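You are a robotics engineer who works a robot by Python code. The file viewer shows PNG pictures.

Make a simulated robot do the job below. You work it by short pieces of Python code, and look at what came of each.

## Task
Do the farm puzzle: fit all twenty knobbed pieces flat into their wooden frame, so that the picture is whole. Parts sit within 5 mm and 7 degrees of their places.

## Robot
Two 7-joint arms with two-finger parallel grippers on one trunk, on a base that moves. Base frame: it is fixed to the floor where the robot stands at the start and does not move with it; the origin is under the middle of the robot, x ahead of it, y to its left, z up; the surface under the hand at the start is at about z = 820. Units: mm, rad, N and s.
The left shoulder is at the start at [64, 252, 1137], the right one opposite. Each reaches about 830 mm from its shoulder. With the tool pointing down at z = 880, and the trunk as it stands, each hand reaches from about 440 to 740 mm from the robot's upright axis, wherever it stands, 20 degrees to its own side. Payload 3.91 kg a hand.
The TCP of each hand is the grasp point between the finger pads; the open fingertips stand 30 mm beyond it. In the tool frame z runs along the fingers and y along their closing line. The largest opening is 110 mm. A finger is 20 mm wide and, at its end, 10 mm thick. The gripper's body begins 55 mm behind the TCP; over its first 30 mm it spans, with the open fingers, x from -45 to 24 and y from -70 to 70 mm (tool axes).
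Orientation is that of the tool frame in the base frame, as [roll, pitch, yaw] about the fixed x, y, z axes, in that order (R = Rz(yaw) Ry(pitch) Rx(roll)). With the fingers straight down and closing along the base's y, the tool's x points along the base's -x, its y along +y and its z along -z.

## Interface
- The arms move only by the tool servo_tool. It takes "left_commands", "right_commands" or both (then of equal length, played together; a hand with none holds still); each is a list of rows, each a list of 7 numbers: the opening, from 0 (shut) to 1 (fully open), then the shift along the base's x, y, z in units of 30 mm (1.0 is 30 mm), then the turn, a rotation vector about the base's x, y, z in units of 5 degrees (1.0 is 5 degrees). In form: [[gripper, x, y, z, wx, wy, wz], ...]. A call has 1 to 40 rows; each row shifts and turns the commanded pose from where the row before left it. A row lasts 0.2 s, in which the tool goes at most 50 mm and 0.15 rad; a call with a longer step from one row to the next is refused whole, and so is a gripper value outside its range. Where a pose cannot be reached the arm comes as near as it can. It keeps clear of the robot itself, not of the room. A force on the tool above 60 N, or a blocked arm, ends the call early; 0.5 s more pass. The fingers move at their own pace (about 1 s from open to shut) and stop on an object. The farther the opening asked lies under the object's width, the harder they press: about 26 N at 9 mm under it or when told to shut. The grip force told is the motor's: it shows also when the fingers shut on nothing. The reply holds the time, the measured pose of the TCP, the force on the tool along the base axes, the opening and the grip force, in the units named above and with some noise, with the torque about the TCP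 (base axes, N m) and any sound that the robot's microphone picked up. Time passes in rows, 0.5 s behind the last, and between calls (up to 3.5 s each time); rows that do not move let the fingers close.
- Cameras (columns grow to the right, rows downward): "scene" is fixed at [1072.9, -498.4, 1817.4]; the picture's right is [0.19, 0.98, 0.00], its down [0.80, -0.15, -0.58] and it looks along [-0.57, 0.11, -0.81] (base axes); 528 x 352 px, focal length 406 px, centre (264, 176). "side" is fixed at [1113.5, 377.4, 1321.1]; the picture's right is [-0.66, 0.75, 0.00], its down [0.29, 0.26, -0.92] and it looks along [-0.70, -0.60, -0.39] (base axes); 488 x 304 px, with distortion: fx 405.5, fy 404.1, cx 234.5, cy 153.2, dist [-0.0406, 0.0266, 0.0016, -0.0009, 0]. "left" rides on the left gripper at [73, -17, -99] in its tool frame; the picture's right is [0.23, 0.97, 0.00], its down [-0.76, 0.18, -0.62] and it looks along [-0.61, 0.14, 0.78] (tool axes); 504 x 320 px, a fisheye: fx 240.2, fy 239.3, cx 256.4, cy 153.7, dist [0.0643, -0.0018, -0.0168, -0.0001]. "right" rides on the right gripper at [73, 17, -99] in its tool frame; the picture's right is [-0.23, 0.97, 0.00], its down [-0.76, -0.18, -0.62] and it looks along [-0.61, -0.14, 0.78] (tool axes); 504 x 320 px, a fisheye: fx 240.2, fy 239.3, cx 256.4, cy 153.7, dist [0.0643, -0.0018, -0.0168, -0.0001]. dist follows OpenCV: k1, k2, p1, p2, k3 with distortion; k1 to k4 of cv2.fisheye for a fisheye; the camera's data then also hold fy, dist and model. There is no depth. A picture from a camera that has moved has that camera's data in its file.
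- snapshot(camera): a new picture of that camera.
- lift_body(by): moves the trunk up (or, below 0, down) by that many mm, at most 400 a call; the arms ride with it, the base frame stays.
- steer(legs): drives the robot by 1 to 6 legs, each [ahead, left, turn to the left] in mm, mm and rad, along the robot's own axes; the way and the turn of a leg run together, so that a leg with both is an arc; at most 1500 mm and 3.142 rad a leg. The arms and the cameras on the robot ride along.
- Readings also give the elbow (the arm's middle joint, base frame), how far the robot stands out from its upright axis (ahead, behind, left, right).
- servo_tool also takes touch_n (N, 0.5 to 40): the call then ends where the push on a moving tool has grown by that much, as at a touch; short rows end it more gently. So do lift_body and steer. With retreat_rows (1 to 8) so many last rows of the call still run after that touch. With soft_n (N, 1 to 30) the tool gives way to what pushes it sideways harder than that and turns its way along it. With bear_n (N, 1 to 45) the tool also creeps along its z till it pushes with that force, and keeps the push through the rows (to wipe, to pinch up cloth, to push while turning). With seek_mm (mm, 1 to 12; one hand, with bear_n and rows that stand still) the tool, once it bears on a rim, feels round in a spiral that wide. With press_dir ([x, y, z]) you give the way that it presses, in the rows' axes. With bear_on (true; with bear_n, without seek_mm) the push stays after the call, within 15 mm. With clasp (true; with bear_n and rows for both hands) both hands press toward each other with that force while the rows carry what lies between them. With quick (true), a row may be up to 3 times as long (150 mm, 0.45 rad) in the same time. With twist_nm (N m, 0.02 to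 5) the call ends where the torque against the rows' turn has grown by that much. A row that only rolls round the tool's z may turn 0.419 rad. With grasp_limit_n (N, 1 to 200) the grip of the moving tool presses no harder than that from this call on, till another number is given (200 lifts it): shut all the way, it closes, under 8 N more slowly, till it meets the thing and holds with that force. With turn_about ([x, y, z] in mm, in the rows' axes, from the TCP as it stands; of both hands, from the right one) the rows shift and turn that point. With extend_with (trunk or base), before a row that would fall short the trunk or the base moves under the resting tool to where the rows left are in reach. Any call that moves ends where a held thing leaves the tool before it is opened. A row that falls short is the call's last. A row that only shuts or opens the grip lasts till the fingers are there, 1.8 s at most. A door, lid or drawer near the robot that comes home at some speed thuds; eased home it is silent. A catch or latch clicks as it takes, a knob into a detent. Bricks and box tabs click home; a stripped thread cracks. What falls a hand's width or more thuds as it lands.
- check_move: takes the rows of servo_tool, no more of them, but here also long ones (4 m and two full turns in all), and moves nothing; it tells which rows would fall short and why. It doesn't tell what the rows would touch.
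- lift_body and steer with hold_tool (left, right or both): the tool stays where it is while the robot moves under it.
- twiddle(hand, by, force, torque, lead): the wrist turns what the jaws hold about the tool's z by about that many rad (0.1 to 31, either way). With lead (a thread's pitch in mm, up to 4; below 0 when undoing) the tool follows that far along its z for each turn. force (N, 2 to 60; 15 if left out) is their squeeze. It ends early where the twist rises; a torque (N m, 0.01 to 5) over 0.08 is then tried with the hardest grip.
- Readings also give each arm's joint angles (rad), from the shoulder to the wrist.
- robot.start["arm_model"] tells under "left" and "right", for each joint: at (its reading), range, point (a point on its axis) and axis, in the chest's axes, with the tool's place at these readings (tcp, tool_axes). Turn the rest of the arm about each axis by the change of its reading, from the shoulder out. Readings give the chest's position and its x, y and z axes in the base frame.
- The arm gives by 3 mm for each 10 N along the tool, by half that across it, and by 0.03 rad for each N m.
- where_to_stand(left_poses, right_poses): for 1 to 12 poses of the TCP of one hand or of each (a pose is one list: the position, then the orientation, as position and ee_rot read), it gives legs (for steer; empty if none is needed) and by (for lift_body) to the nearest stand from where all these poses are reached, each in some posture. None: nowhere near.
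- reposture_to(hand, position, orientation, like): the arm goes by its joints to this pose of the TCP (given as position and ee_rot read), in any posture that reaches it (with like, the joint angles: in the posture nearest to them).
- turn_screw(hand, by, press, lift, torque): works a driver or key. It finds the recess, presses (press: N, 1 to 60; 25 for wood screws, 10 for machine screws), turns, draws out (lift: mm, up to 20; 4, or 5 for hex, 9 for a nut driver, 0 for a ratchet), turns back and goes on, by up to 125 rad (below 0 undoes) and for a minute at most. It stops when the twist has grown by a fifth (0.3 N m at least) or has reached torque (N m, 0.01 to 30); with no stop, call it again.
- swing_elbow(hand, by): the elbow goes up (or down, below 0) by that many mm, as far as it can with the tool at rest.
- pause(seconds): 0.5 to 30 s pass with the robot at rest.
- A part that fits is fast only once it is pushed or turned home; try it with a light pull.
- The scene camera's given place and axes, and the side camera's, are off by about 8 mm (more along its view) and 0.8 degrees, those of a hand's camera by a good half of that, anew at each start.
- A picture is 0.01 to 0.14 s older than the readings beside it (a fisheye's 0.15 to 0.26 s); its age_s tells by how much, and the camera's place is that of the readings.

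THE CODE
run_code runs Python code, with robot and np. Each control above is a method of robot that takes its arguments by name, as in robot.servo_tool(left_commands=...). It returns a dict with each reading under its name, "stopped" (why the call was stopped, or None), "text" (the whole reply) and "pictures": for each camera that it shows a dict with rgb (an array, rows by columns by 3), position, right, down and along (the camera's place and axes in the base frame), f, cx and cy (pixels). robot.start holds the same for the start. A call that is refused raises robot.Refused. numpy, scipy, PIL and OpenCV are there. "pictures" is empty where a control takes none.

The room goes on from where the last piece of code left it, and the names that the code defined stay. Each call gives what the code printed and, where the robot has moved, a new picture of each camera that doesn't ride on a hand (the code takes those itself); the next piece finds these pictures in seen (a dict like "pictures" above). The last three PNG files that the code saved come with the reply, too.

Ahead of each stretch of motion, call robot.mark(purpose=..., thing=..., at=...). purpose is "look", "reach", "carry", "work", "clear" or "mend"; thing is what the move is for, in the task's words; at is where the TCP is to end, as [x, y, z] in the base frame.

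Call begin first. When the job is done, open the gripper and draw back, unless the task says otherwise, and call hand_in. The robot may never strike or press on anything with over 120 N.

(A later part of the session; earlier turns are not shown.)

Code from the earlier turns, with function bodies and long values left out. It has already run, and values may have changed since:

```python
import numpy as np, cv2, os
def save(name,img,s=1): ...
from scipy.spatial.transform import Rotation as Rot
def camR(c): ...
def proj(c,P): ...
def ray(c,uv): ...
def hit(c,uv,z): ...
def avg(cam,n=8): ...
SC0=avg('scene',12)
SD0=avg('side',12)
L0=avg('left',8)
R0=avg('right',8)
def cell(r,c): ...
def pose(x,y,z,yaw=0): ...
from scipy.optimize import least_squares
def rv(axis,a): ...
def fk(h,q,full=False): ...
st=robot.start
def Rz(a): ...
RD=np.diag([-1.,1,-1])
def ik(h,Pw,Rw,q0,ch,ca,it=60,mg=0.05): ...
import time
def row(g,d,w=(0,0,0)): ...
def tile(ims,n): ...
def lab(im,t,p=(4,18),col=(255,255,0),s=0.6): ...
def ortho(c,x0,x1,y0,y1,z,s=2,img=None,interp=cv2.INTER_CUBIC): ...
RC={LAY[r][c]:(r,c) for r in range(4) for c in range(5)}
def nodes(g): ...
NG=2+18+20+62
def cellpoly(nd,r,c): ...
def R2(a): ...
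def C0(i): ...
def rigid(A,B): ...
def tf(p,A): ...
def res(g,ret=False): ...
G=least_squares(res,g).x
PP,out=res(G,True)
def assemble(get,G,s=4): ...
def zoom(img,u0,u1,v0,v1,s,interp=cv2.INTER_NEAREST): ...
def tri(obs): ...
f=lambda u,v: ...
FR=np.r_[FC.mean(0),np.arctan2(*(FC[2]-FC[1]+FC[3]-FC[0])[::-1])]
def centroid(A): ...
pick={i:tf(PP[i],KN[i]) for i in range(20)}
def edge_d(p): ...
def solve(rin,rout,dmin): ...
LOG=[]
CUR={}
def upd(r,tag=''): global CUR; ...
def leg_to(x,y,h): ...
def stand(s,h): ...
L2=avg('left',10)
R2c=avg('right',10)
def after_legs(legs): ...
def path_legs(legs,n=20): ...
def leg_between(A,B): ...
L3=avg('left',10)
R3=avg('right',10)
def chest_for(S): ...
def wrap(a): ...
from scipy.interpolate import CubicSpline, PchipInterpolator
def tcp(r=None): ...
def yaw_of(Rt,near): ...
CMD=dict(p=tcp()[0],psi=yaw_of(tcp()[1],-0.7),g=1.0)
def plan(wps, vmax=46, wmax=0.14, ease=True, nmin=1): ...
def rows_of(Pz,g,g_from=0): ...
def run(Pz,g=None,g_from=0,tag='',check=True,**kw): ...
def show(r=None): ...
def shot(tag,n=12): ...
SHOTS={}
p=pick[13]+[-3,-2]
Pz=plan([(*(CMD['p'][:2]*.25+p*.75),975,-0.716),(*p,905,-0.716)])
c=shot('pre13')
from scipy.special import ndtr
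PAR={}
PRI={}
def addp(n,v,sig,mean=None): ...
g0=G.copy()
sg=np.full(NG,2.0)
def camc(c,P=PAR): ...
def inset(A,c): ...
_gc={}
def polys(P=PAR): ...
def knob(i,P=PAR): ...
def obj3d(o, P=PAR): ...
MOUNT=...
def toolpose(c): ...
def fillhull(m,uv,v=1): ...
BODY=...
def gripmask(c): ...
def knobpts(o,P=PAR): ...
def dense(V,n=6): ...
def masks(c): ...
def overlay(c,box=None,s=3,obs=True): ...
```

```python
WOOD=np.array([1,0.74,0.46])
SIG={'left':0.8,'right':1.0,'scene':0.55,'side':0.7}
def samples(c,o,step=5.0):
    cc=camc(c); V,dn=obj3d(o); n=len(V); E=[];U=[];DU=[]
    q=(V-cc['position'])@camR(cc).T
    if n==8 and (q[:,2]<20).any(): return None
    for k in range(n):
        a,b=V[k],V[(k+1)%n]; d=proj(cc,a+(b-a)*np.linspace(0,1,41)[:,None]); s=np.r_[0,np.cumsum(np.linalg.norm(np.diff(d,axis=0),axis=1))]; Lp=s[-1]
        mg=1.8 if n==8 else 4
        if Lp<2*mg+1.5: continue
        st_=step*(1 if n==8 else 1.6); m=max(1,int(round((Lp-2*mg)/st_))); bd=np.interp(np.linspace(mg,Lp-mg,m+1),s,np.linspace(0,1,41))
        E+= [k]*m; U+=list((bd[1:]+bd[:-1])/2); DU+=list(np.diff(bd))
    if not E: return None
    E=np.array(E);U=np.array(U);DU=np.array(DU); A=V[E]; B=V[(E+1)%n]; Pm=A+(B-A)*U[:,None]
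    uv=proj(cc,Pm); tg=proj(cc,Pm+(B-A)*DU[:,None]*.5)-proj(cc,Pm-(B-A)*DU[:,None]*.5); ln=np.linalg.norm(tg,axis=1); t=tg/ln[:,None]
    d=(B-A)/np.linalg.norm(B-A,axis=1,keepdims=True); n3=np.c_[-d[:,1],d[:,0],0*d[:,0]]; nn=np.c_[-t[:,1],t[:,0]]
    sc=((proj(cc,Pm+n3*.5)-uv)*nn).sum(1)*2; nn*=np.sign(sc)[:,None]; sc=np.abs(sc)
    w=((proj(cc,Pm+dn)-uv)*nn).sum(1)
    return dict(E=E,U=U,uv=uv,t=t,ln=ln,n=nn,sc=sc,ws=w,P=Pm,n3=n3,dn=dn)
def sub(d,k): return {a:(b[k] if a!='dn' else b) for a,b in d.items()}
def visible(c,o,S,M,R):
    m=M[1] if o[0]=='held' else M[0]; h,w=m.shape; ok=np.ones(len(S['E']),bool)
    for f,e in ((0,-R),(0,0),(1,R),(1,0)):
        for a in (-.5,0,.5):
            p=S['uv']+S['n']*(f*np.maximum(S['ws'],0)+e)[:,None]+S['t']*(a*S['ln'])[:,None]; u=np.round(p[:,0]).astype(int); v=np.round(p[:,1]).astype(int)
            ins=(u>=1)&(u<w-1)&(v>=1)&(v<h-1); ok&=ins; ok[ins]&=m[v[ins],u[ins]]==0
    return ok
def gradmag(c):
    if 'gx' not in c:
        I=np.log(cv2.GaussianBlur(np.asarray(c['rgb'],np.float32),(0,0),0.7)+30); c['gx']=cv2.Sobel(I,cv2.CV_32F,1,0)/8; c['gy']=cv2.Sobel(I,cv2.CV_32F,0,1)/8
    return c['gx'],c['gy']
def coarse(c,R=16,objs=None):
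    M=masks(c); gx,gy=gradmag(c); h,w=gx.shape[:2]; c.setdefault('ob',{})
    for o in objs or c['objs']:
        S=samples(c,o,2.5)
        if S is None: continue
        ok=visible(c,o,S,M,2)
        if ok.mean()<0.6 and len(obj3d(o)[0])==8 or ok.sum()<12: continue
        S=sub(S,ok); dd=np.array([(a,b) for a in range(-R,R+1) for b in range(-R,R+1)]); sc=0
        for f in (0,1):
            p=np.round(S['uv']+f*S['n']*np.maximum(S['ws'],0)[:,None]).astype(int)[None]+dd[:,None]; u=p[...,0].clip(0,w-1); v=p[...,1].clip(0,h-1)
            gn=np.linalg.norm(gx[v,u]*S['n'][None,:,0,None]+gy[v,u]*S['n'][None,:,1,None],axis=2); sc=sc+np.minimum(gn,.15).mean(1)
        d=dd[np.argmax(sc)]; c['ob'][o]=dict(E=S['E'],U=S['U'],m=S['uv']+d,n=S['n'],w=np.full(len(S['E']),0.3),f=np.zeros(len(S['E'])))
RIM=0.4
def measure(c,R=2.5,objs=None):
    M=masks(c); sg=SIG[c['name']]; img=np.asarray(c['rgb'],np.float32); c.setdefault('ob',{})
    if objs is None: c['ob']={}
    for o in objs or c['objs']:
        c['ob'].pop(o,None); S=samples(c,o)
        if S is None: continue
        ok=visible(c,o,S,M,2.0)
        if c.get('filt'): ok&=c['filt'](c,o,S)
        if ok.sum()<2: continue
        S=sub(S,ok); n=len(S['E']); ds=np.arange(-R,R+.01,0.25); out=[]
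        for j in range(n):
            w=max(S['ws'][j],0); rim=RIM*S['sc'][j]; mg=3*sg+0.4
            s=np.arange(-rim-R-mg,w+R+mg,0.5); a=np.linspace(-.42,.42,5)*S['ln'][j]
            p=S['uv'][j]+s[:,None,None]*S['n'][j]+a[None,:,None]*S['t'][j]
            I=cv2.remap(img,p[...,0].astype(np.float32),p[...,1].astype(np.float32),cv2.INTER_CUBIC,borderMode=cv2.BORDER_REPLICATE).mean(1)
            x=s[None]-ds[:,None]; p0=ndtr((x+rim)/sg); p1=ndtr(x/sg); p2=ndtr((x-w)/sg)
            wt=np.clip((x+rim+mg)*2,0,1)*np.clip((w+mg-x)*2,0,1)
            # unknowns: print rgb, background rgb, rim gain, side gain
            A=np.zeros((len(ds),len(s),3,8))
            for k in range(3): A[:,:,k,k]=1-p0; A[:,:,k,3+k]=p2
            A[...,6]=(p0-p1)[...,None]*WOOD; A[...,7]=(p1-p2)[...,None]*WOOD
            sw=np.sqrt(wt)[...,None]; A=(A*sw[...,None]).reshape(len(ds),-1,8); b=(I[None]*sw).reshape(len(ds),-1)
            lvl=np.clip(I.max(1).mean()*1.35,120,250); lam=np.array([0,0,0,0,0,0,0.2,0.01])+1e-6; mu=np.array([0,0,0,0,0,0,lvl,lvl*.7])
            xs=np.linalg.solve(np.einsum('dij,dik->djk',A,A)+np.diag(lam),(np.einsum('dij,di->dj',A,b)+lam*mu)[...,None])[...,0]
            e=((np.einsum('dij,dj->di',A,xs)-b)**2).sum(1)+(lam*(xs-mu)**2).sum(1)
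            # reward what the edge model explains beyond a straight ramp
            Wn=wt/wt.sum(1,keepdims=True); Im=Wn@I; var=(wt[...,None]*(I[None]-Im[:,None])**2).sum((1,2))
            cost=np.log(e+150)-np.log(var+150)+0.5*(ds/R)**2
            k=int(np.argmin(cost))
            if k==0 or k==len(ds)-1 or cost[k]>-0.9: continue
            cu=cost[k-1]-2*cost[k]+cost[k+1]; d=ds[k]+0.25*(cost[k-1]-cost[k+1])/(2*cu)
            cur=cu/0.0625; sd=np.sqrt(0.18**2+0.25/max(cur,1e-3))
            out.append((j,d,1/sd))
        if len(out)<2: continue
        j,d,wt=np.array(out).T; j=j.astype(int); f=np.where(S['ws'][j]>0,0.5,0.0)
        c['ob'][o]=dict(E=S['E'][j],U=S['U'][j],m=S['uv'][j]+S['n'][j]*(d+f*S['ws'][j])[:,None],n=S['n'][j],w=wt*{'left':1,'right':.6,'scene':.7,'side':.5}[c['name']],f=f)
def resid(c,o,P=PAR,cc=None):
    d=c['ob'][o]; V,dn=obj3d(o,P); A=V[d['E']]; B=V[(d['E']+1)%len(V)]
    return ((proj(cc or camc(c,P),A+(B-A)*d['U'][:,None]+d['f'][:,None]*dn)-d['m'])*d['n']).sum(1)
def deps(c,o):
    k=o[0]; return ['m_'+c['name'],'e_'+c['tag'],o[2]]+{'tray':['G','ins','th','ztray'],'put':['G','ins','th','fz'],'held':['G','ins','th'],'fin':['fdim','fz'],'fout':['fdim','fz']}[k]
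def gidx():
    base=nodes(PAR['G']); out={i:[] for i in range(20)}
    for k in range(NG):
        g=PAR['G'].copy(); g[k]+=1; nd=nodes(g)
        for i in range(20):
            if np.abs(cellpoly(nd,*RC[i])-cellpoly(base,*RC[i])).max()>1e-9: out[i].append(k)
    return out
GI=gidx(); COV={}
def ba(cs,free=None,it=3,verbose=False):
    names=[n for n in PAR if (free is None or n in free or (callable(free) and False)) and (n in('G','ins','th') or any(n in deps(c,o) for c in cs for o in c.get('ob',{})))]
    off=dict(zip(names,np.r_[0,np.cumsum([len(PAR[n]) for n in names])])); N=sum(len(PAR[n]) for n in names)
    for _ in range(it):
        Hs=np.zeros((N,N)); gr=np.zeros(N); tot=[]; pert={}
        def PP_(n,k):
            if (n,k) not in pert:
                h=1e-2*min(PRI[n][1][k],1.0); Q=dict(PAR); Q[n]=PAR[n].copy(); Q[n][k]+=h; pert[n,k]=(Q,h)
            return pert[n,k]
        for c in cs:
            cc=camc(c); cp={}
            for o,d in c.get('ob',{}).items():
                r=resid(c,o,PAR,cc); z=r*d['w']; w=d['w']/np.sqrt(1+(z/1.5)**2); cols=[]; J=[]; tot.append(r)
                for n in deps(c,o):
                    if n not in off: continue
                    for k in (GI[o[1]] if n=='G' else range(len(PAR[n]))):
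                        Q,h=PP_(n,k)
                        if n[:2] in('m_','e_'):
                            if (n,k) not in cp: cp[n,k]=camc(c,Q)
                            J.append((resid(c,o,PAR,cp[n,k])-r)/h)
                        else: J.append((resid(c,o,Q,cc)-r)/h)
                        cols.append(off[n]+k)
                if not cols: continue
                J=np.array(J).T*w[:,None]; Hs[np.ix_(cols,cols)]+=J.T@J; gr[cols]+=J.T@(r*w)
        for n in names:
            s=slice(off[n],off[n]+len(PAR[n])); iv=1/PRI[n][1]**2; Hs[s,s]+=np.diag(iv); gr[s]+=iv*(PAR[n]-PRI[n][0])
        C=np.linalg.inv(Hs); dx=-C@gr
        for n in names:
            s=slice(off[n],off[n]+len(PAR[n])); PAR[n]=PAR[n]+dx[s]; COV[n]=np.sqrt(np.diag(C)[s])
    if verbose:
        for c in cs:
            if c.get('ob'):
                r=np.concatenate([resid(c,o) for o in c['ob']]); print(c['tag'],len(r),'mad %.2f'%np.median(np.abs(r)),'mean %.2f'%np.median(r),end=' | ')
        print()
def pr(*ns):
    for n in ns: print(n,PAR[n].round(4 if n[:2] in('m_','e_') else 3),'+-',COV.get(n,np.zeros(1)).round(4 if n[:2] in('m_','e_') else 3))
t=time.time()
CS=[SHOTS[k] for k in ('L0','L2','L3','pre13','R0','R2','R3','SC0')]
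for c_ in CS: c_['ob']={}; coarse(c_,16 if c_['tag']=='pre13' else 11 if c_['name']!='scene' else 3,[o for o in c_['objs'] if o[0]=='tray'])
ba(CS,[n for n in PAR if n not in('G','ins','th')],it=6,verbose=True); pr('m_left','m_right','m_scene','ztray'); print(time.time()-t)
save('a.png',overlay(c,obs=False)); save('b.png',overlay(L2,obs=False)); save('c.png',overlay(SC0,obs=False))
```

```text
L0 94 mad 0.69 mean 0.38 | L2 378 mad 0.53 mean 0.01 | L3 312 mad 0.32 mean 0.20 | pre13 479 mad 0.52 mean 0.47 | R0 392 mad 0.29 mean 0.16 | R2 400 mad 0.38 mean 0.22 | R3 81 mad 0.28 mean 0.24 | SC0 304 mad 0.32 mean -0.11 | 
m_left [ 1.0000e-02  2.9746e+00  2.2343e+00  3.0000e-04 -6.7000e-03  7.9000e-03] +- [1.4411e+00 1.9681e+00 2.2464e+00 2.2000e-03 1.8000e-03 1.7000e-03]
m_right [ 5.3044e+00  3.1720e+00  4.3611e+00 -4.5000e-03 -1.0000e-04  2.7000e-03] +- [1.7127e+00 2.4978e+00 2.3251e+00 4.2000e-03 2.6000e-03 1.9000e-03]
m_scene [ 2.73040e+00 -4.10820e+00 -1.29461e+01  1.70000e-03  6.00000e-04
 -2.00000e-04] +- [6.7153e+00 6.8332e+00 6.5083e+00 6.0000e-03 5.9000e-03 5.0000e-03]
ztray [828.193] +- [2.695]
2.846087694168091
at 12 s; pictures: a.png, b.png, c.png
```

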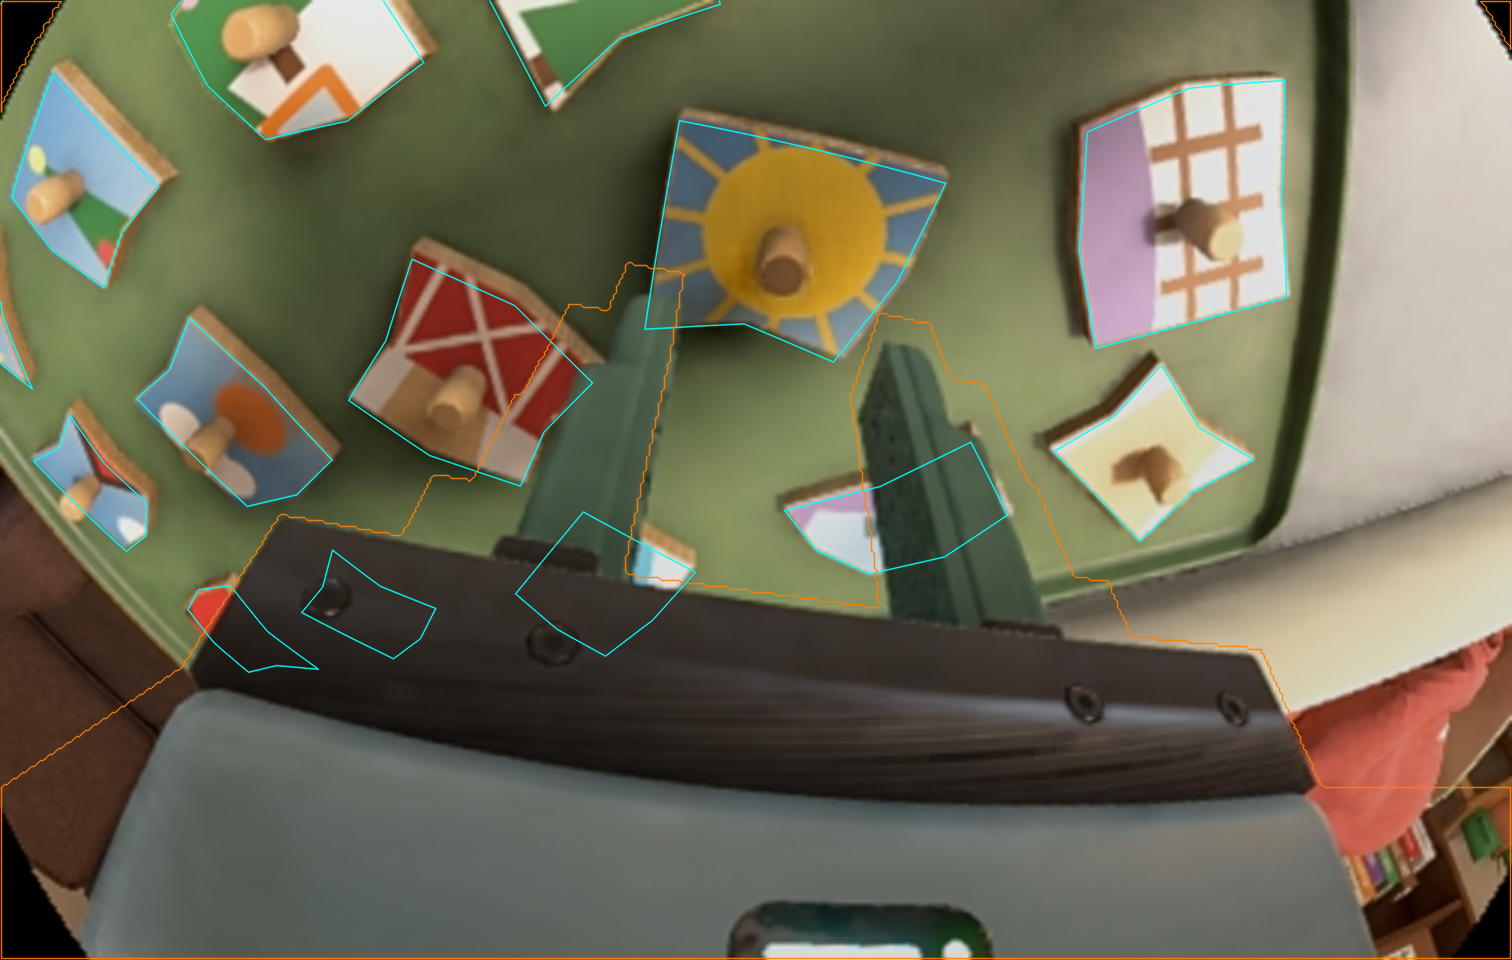

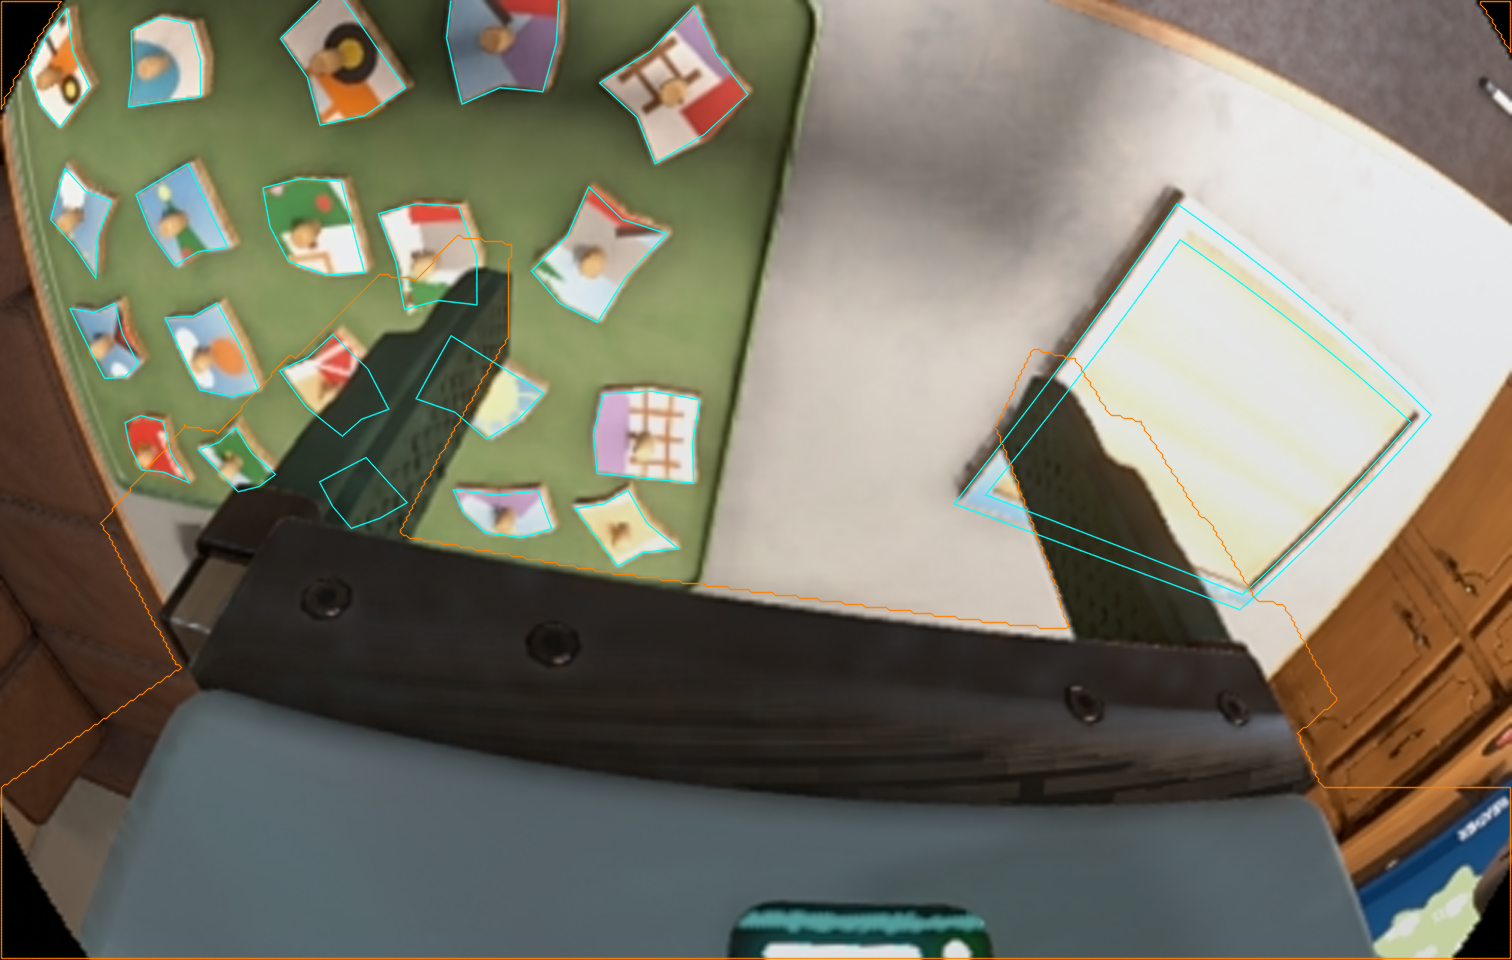

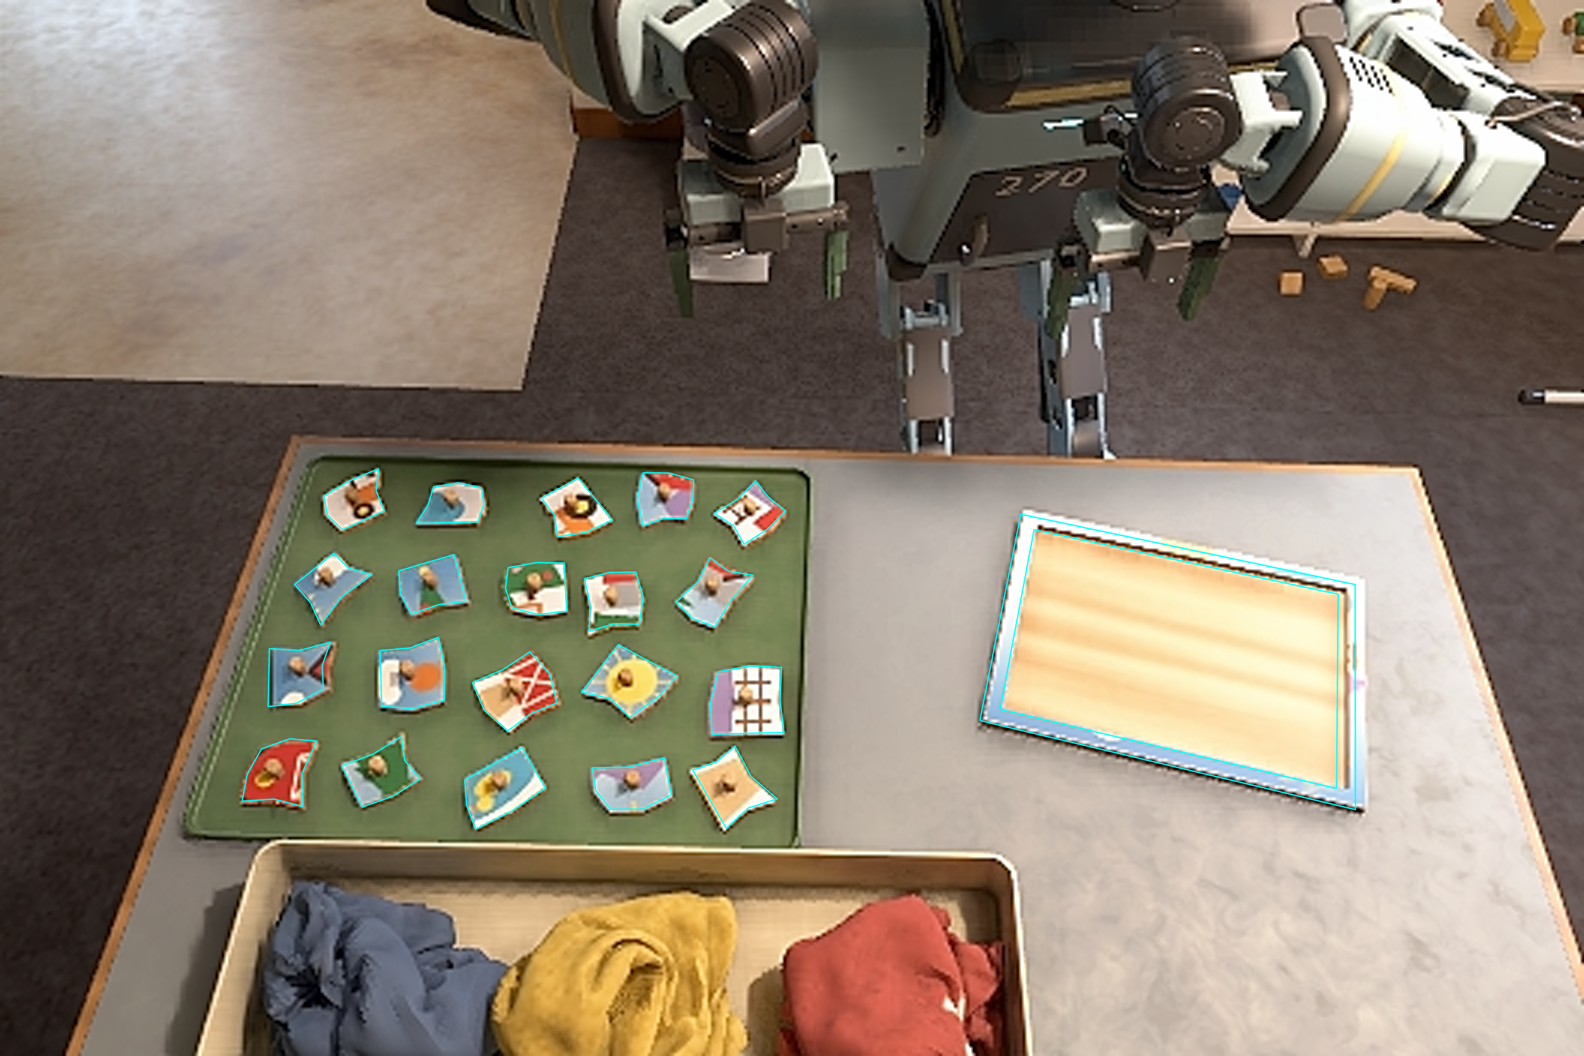

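```python
_gm=gripmask
def gripmask(c):
    h,w=c['rgb'].shape[:2]; m=np.zeros((h,w),np.uint8)
    if c['name'] not in BODY: return m
    cv2.fillPoly(m,[BODY[c['name']].astype(np.int32)],1); m[c['rgb'].max(2)<6]=1
    T,Rt=toolpose(c); o=c['open']/2; left=c['name']=='left'; sh=np.array([-1.6,0.2,0]) if left else np.zeros(3); gr=0 if left else 4
    for sg in (1,-1):
        for (x,y1,z0,z1) in ((10.5,10.5,0,30.5),(10.5,15,-20,8),(11,16,-40,-20),(12.5,20,-58,-42)):
            B=np.array([[a,sg*b,z] for a in(-x-gr,x+gr) for b in (o-.5-gr,o+y1+gr) for z in (z0,z1)])+sh; fillhull(m,proj(c,B@Rt.T+T))
    return m
t=time.time()
PAR['fdim']=np.array([302,213,14,14.]); 
for c_ in CS: coarse(c_,7 if c_['name']!='scene' else 2,[o for o in c_['objs'] if o[0]=='fin']) if c_['tag'] in('L0','SC0') else None
ba(CS,['F0'],it=4)
for R in (3,2.5,2,2):
    for c_ in CS: measure(c_,R)
    ba(CS,None,it=4,verbose=True); print(time.time()-t)
pr('m_left','m_right','m_scene','ztray','ins','th','fdim','fz','F0'); print(PAR['G'][:2],COV['G'][:2])
save('a.png',overlay(c)); save('b.png',overlay(L0)); save('c.png',overlay(L2))
```

```text
L0 142 mad 0.23 mean -0.05 | L2 262 mad 0.24 mean 0.03 | L3 197 mad 0.15 mean 0.01 | pre13 266 mad 0.10 mean 0.03 | R0 239 mad 0.23 mean -0.16 | R2 231 mad 0.22 mean -0.16 | R3 56 mad 0.30 mean -0.27 | SC0 218 mad 0.14 mean 0.00 | 
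9.88010025024414
L0 154 mad 0.27 mean -0.01 | L2 277 mad 0.26 mean 0.03 | L3 205 mad 0.12 mean 0.01 | pre13 280 mad 0.09 mean 0.03 | R0 253 mad 0.23 mean -0.15 | R2 246 mad 0.21 mean -0.13 | R3 69 mad 0.28 mean -0.28 | SC0 232 mad 0.14 mean -0.04 | 
19.591599941253662
L0 154 mad 0.24 mean -0.00 | L2 274 mad 0.22 mean 0.01 | L3 209 mad 0.12 mean 0.01 | pre13 279 mad 0.09 mean 0.04 | R0 246 mad 0.21 mean -0.13 | R2 242 mad 0.18 mean -0.13 | R3 69 mad 0.29 mean -0.29 | SC0 240 mad 0.13 mean -0.06 | 
27.962437391281128
L0 155 mad 0.38 mean -0.01 | L2 275 mad 0.23 mean 0.03 | L3 207 mad 0.11 mean 0.00 | pre13 279 mad 0.09 mean 0.04 | R0 246 mad 0.21 mean -0.12 | R2 241 mad 0.18 mean -0.13 | R3 70 mad 0.32 mean -0.29 | SC0 241 mad 0.15 mean -0.05 | 
36.85060238838196
m_left [-1.6732e+00 -7.8570e-01 -1.3192e+00  1.3000e-03 -2.0000e-03  8.6000e-03] +- [3.6170e-01 1.5520e+00 1.9279e+00 4.0000e-04 2.0000e-04 4.0000e-04]
m_right [ 5.4722e+00 -8.3380e-01  2.1425e+00 -3.5000e-03  9.0000e-04  2.1000e-03] +- [3.6920e-01 1.5863e+00 1.9370e+00 9.0000e-04 4.0000e-04 4.0000e-04]
m_scene [ 1.50223e+01 -1.48109e+01 -1.35780e+00 -1.80000e-03 -9.60000e-03
 -2.30000e-03] +- [1.3768e+00 2.2755e+00 2.0867e+00 1.6000e-03 1.1000e-03 5.0000e-04]
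ztray [829.091] +- [2.462]
ins [0.097] +- [0.212]
th [8.349] +- [0.25]
fdim [313.494 211.646   5.917  17.465] +- [0.279 0.276 0.148 0.176]
fz [832.553   3.19   -7.627] +- [2.47  0.47  0.646]
F0 [ 5.59661e+02 -3.52670e+01 -4.45000e-01] +- [0.303 0.413 0.001]
[301.7665955  212.28833736] [2.13780817 1.71562864]
at 12 s; pictures: a.png, b.png, c.png
```

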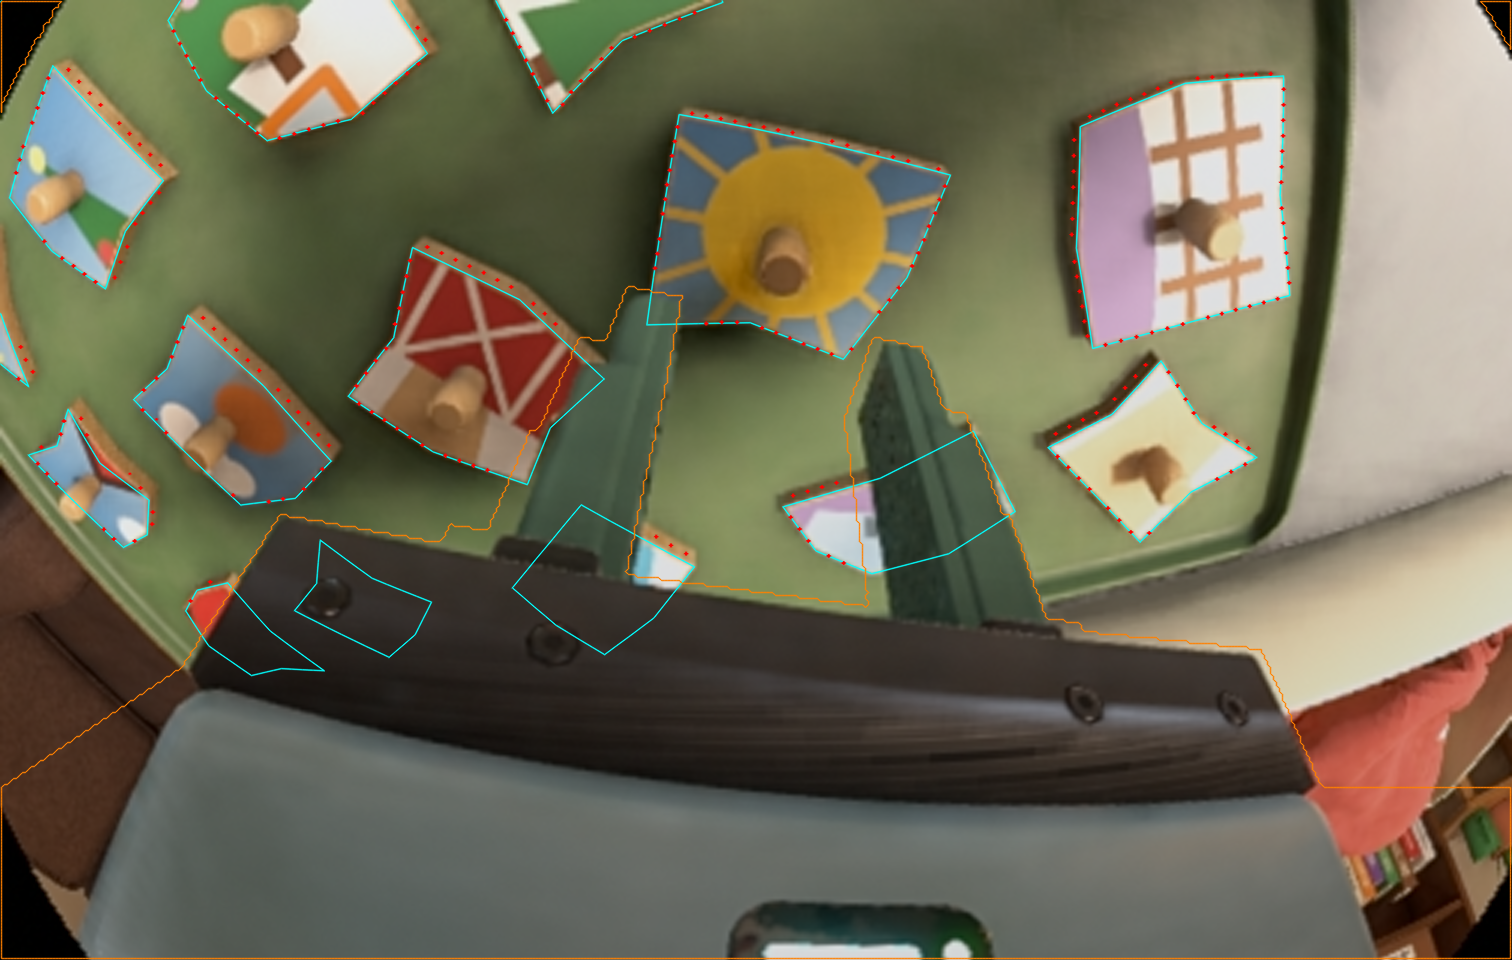

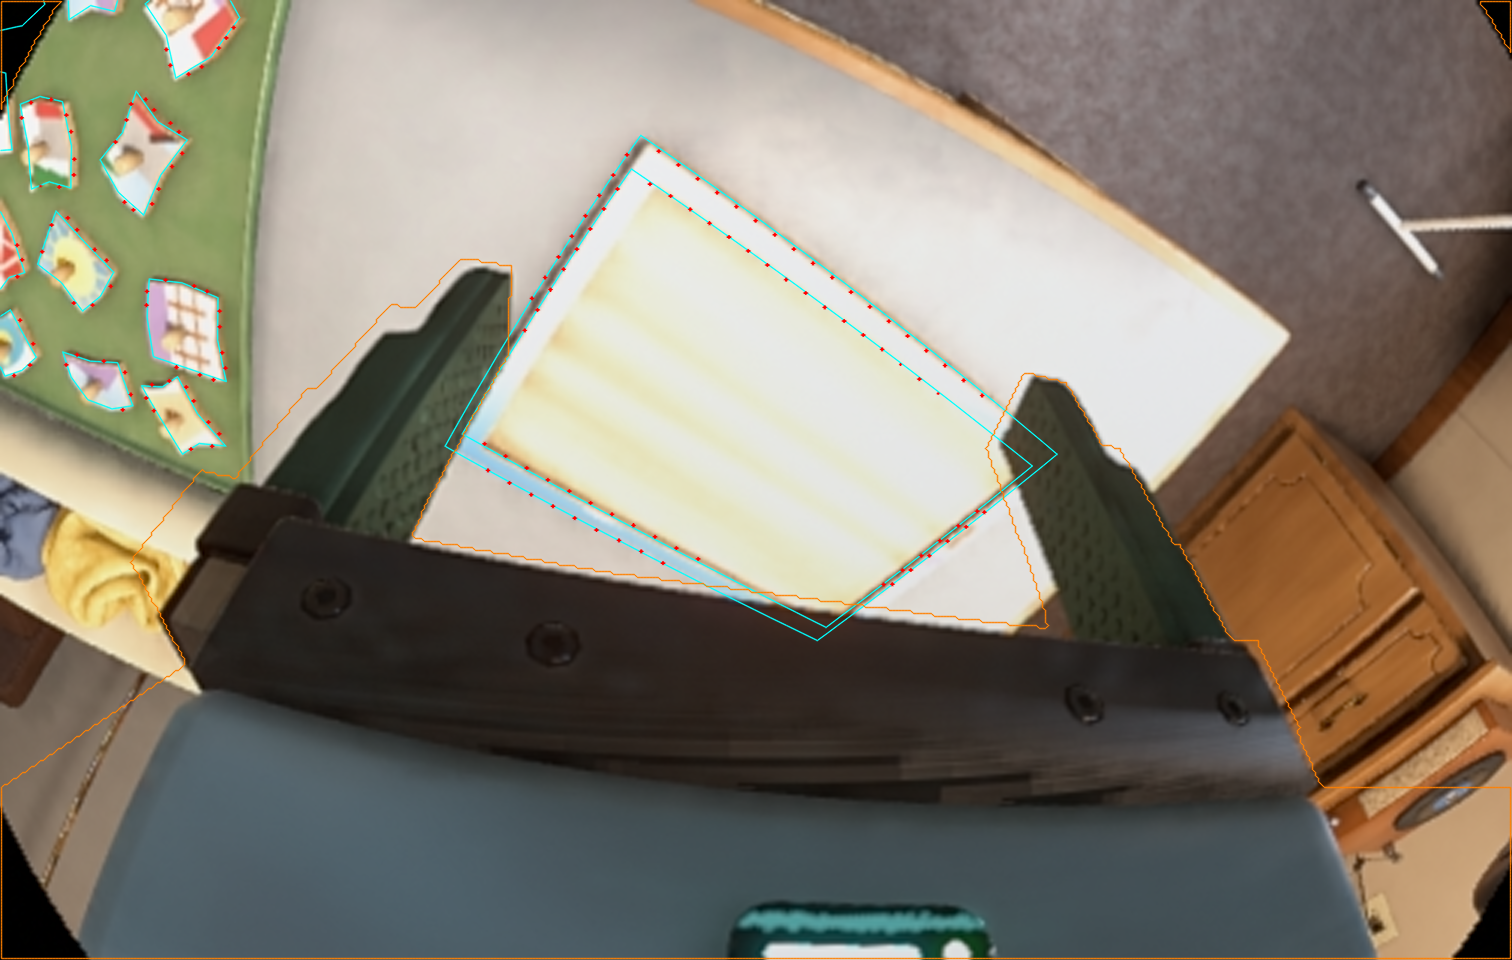

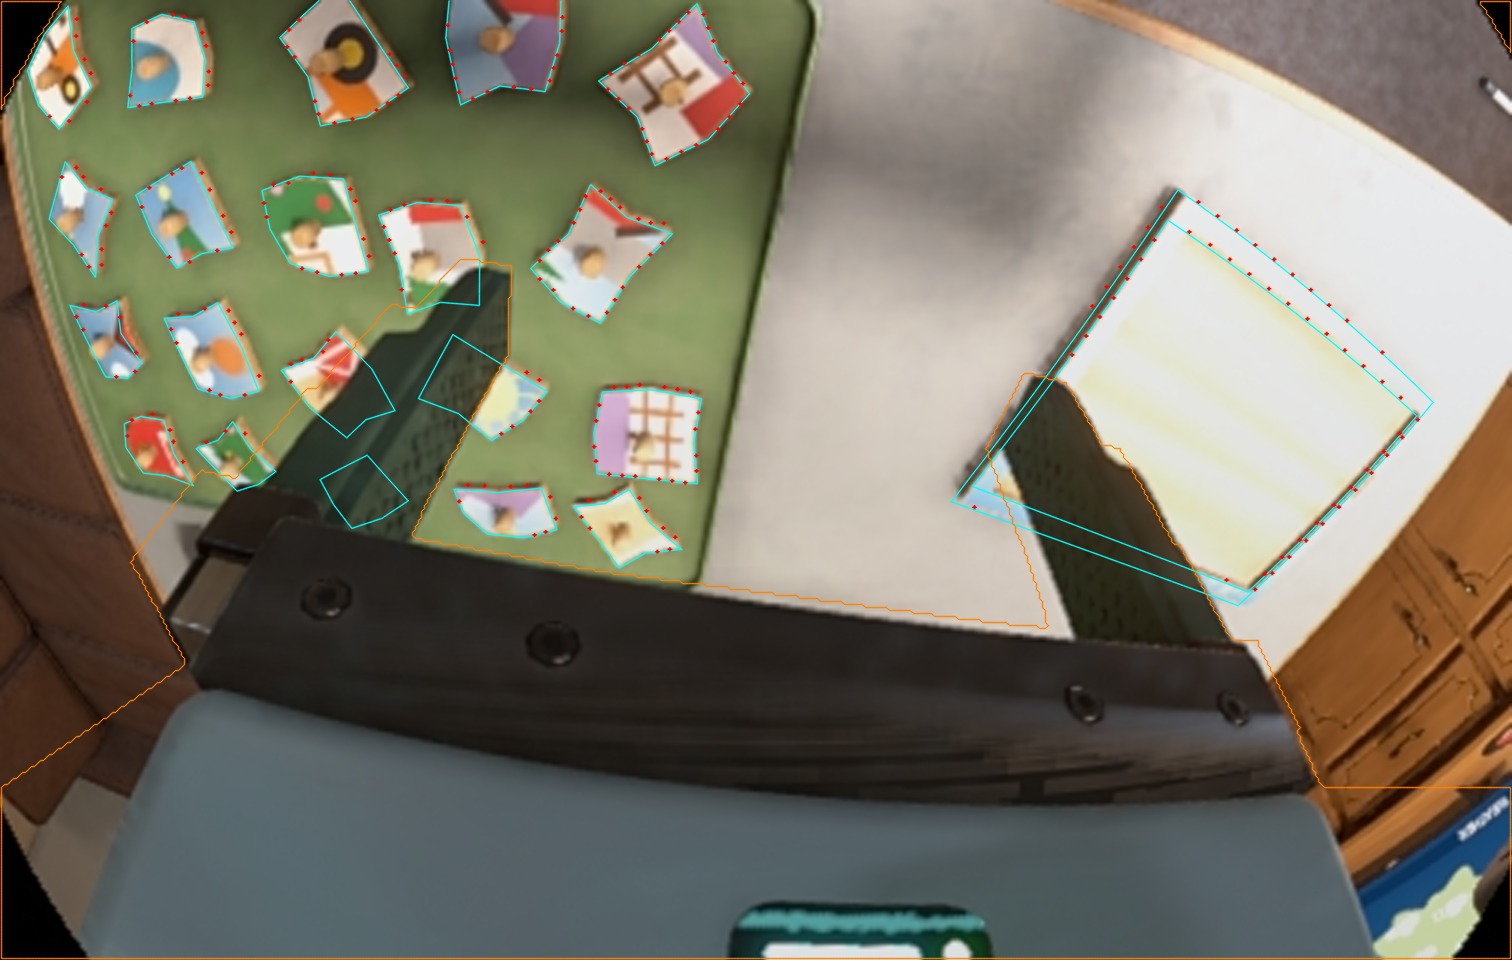

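```python
for c_ in CS:
    for o in list(c_['ob']):
        if o[0]!='tray': c_['ob'].pop(o)
ba(CS,None,it=4,verbose=True); pr('m_left','m_right','m_scene','ztray','ins','th')
zf=PAR['ztray'][0]+2
a=hit(camc(L0),np.array([f(657,188),f(487,443),f(648,143)]),zf); b=hit(camc(L2),np.array([f(1417,412),f(1250,588)]),zf); print(a,b)
s_=hit(camc(SC0),np.array([f(1037,525),f(1346,588),f(1346,791),f(1000,707),f(1026,511),f(1364,579),f(1365,806),f(984,719)]),zf); print(s_)
# thickness / rim sweep on the close-up
def meancost(c,objs):
    M=masks(c); sg=SIG[c['name']]; img=np.asarray(c['rgb'],np.float32); tot=[]
    for o in objs:
        S=samples(c,o); S=sub(S,visible(c,o,S,M,3.0)); d=c['ob'].get(o)
        for j in np.where(S['ws']>2)[0]:
            s=np.arange(-4,S['ws'][j]+4,0.25); a=np.linspace(-.42,.42,5)*S['ln'][j]
            p=S['uv'][j]+s[:,None,None]*S['n'][j]+a[None,:,None]*S['t'][j]
            I=cv2.remap(img,p[...,0].astype(np.float32),p[...,1].astype(np.float32),cv2.INTER_CUBIC).mean(1); g=np.linalg.norm(np.gradient(I,axis=0),axis=1); w=S['ws'][j]
            k1=np.argmax(g*(s<w/2)); k2=np.argmax(g*(s>w/2))
            tot.append((o[1],w,s[k1],s[k2],S['sc'][j]))
    return np.array(tot)
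T_=meancost(c,[('tray',i,'t%d'%i) for i in (6,7,11,12,13,14,19)])
for i in np.unique(T_[:,0]): k=T_[:,0]==i; print(int(i),k.sum(),np.median(T_[k,1:],0).round(2))
```

```text
L0 73 mad 0.58 mean 0.13 | L2 218 mad 0.20 mean 0.02 | L3 204 mad 0.11 mean -0.01 | pre13 279 mad 0.09 mean 0.04 | R0 210 mad 0.24 mean -0.17 | R2 214 mad 0.19 mean -0.16 | R3 70 mad 0.30 mean -0.28 | SC0 156 mad 0.15 mean -0.05 | 
m_left [-1.3910e+00 -9.9130e-01 -1.5748e+00  1.0000e-03 -1.8000e-03  8.0000e-03] +- [3.7710e-01 1.6323e+00 2.0302e+00 4.0000e-04 2.0000e-04 4.0000e-04]
m_right [ 5.5348e+00 -1.1851e+00  1.7917e+00 -4.0000e-03  1.5000e-03  1.8000e-03] +- [3.9180e-01 1.6686e+00 2.0397e+00 1.0000e-03 5.0000e-04 4.0000e-04]
m_scene [ 1.21918e+01 -1.39482e+01 -4.10970e+00 -7.00000e-04 -6.50000e-03
 -2.50000e-03] +- [2.4347e+00 2.8808e+00 2.5034e+00 2.2000e-03 2.1000e-03 1.0000e-03]
ztray [829.247] +- [2.592]
ins [0.057] +- [0.212]
th [8.351] +- [0.249]
[[ 404.71375139 -116.22755852  831.24652315]
 [ 593.03027919 -205.01213438  831.24652315]
 [ 381.94641208 -124.42406971  831.24652315]] [[528.69500124 152.81525756 831.24652315]
 [719.50730247  63.66926525 831.24652315]]
[[ 401.5975737  -113.90380923  831.24652315]
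 [ 530.18976188  158.49564074  831.24652315]
 [ 726.89602474   65.15555323  831.24652315]
 [ 592.27983081 -208.10474316  831.24652315]
 [ 382.5962529  -119.65120234  831.24652315]
 [ 523.67554352  180.38600071  831.24652315]
 [ 742.86303078   75.14259343  831.24652315]
 [ 601.28509115 -225.74330656  831.24652315]]
6 16 [6.03 0.25 5.5  0.83]
7 2 [ 4.63 -0.38  4.12  1.28]
11 12 [ 6.1  -0.25  6.    0.66]
12 10 [ 5.09 -0.88  5.12  1.05]
13 17 [ 2.32 -0.75  2.5   1.35]
14 26 [3.76 0.   3.62 1.23]
19 12 [5.73 0.   5.12 0.82]
at 12 s; pictures: none, as the robot has not moved
```

```python
A=np.array([[1,1],[1,-1],[-1,-1],[-1,1]])*[105.5,149.]; PAR['F0']=rigid(A,np.array([b[1,:2],a[1,:2],a[0,:2],b[0,:2]])); print(PAR['F0'])
addp('fdim',[298.5,211.5,15.5,15.5],[3,3,1.5,1.5]); addp('fz',[831.5,8,12],[8,1,1.5]); addp('th',8,0.5)
for k in SIG: addp('b_'+k,0,0.01 if k=='left' else 0.3)
def resid(c,o,P=PAR,cc=None):
    d=c['ob'][o]; V,dn=obj3d(o,P); A=V[d['E']]; B=V[(d['E']+1)%len(V)]
    return ((proj(cc or camc(c,P),A+(B-A)*d['U'][:,None]+d['f'][:,None]*dn)-d['m'])*d['n']).sum(1)+P['b_'+c['name']][0]
def deps(c,o):
    k=o[0]; return ['m_'+c['name'],'b_'+c['name'],'e_'+c['tag'],o[2]]+{'tray':['G','ins','th','ztray'],'put':['G','ins','th','fz'],'held':['G','ins','th'],'fin':['fdim','fz'],'fout':['fdim','fz']}[k]
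for c_ in CS:
    if c_['tag'] not in('L0','L2'): c_['objs']=[o for o in c_['objs'] if o[0]=='tray']
for R in (2.5,2):
    for c_ in CS: measure(c_,R)
    ba(CS,None,it=4,verbose=True)
pr('m_left','m_right','ztray','ins','th','fdim','fz','F0','b_right','b_scene'); print(PAR['G'][:2],COV['G'][:2])
Z=np.hstack([zoom(L0['rgb'],145,185,80,125,9,cv2.INTER_LANCZOS4),zoom(L0['rgb'],325,365,115,160,9,cv2.INTER_LANCZOS4),zoom(c['rgb'],195,235,90,135,9,cv2.INTER_LANCZOS4),zoom(c['rgb'],280,320,105,150,9,cv2.INTER_LANCZOS4)])
save('a.png',Z**0.7*255**0.3); save('b.png',overlay(L0))
```

```text
[ 5.61486584e+02 -2.61887925e+01 -4.36862470e-01]
L0 155 mad 0.27 mean 0.03 | L2 274 mad 0.22 mean -0.03 | L3 205 mad 0.11 mean -0.05 | pre13 276 mad 0.07 mean 0.01 | R0 211 mad 0.19 mean 0.02 | R2 220 mad 0.14 mean 0.01 | R3 69 mad 0.22 mean -0.11 | SC0 151 mad 0.11 mean 0.02 | 
L0 155 mad 0.21 mean 0.05 | L2 264 mad 0.22 mean -0.06 | L3 204 mad 0.12 mean -0.06 | pre13 281 mad 0.08 mean 0.02 | R0 209 mad 0.19 mean 0.02 | R2 214 mad 0.15 mean 0.01 | R3 67 mad 0.23 mean -0.10 | SC0 153 mad 0.11 mean 0.01 | 
m_left [-1.5364e+00 -1.0925e+00 -1.3364e+00  1.2000e-03 -1.9000e-03  8.5000e-03] +- [3.7400e-01 1.5547e+00 1.9311e+00 4.0000e-04 2.0000e-04 4.0000e-04]
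m_right [ 5.6554e+00 -1.3058e+00  1.9227e+00 -4.0000e-03  7.0000e-04  1.8000e-03] +- [3.8810e-01 1.5933e+00 1.9408e+00 9.0000e-04 5.0000e-04 4.0000e-04]
ztray [829.017] +- [2.465]
ins [0.174] +- [0.212]
th [8.485] +- [0.225]
fdim [300.948 212.62   16.208  15.854] +- [0.489 0.38  0.19  0.215]
fz [833.767   9.429  15.432] +- [2.501 0.561 0.922]
F0 [ 5.63511e+02 -2.65010e+01 -4.45000e-01] +- [0.419 0.446 0.001]
b_right [0.255] +- [0.022]
b_scene [0.108] +- [0.03]
[301.07119932 211.91526702] [2.14278618 1.71683653]
at 12 s; pictures: a.png, b.png
```

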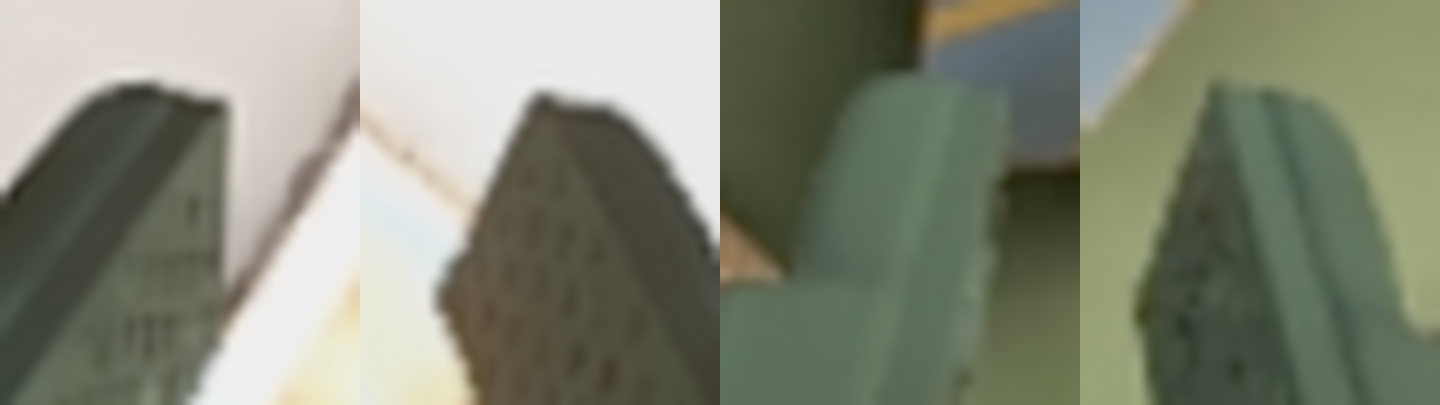

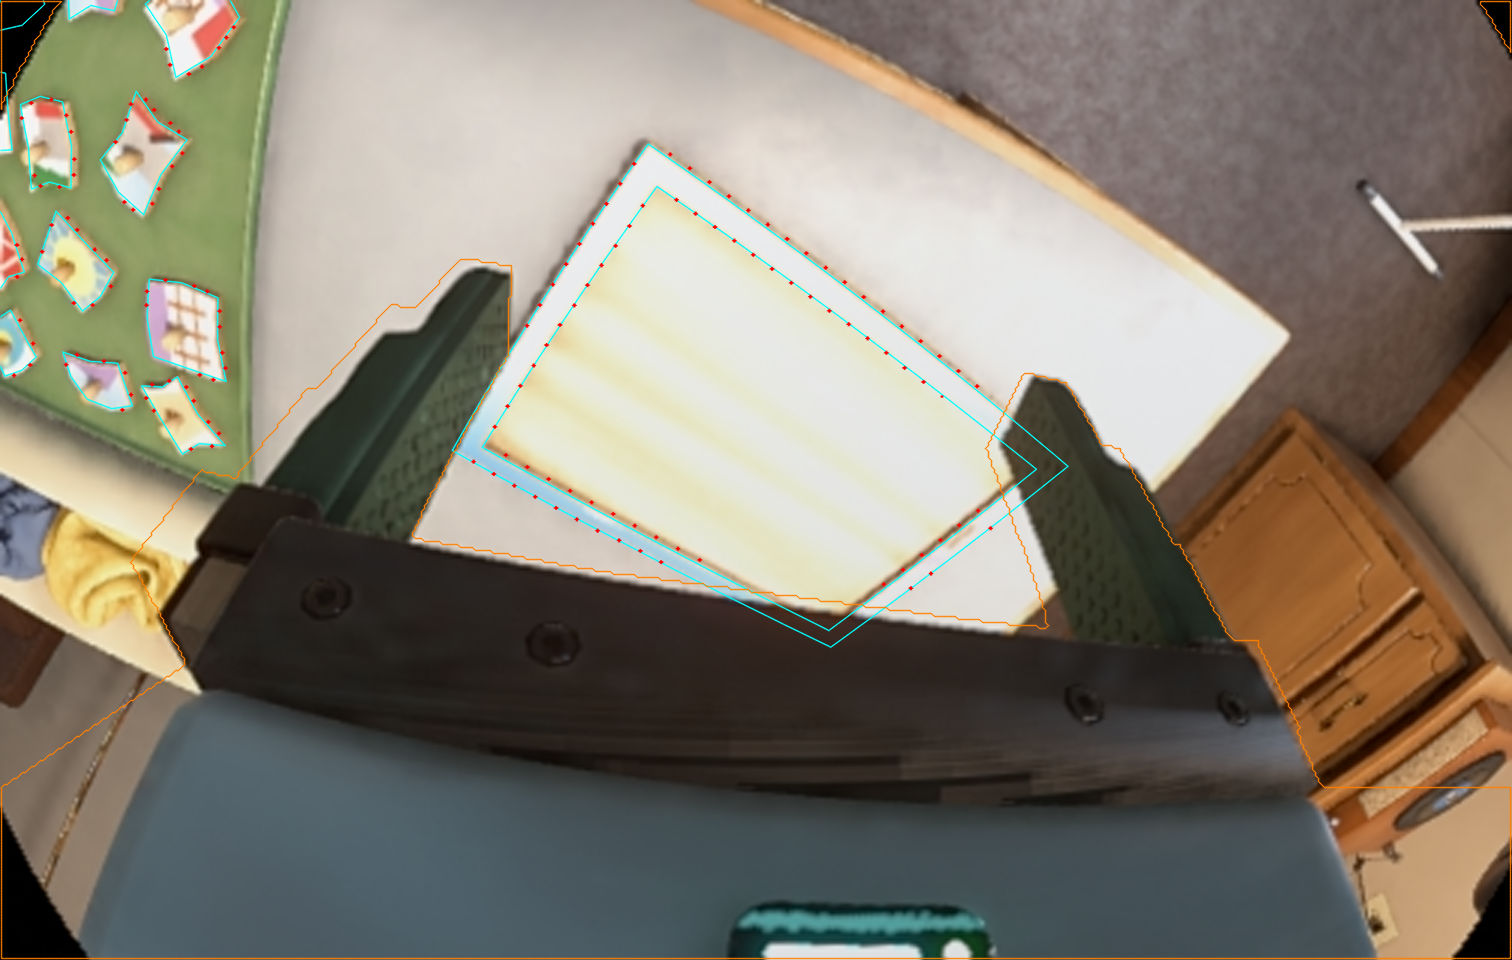

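```python
FO=[(L0,-1,1,(169.9,90.9)),(L0,-1,-1,(169.4,114.6)),(L0,1,1,(344.2,124.9)),(L0,1,-1,(333.1,147.3)),(c,-1,1,(226.3,99.9)),(c,1,1,(294.3,113.8)),(c,1,-1,(285.9,139.2))]
def fres(x):
    Q=dict(PAR); Q['m_left']=np.r_[x[:3],PAR['m_left'][3:]]; o=[]
    for cc_,sy,sx,uv in FO:
        T,Rt=toolpose(cc_); o.append(proj(camc(cc_,Q),T+Rt@np.array([sx*x[3],sy*(cc_['open']/2+x[4]),30]))-uv)
    return np.concatenate(o)
s=least_squares(fres,[0,0,0,10,0]); print(s.x.round(2),s.fun.round(1)); M=MOUNT['left'][1]; print('in tool axes',(s.x[:3]@M).round(2),'BA',(PAR['m_left'][:3]@M).round(2))
k13=tf(PAR['t13'],knob(13)); print(k13,PAR['t13'],toolpose(c)[0])
cc=camc(c); print('knob top ray',[hit(cc,np.array([205+672/12-.5,25+803/12-.5]),PAR['ztray'][0]+h).round(1) for h in (16,18,20,22)])
```

```text
[-1.32 -0.72 -1.59  9.21  0.97] [-0.1 -0.4 -0.3  2.  -0.2  0.2  0.1 -0.4  0.1  0.3  0.3  0.   0.2 -1.6]
in tool axes [ 1.21 -1.64 -0.8 ] BA [ 1.29 -1.88 -0.36]
[ 502.29570025 -537.91605579] [ 502.04078372 -537.62825735    2.43298678] [ 509.26958498 -544.91871178  904.37358724]
knob top ray [array([ 504.2, -540.2,  845. ]), array([ 503.4, -539.8,  847. ]), array([ 502.6, -539.4,  849. ]), array([ 501.8, -539. ,  851. ])]
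at 12 s; pictures: none, as the robot has not moved
```

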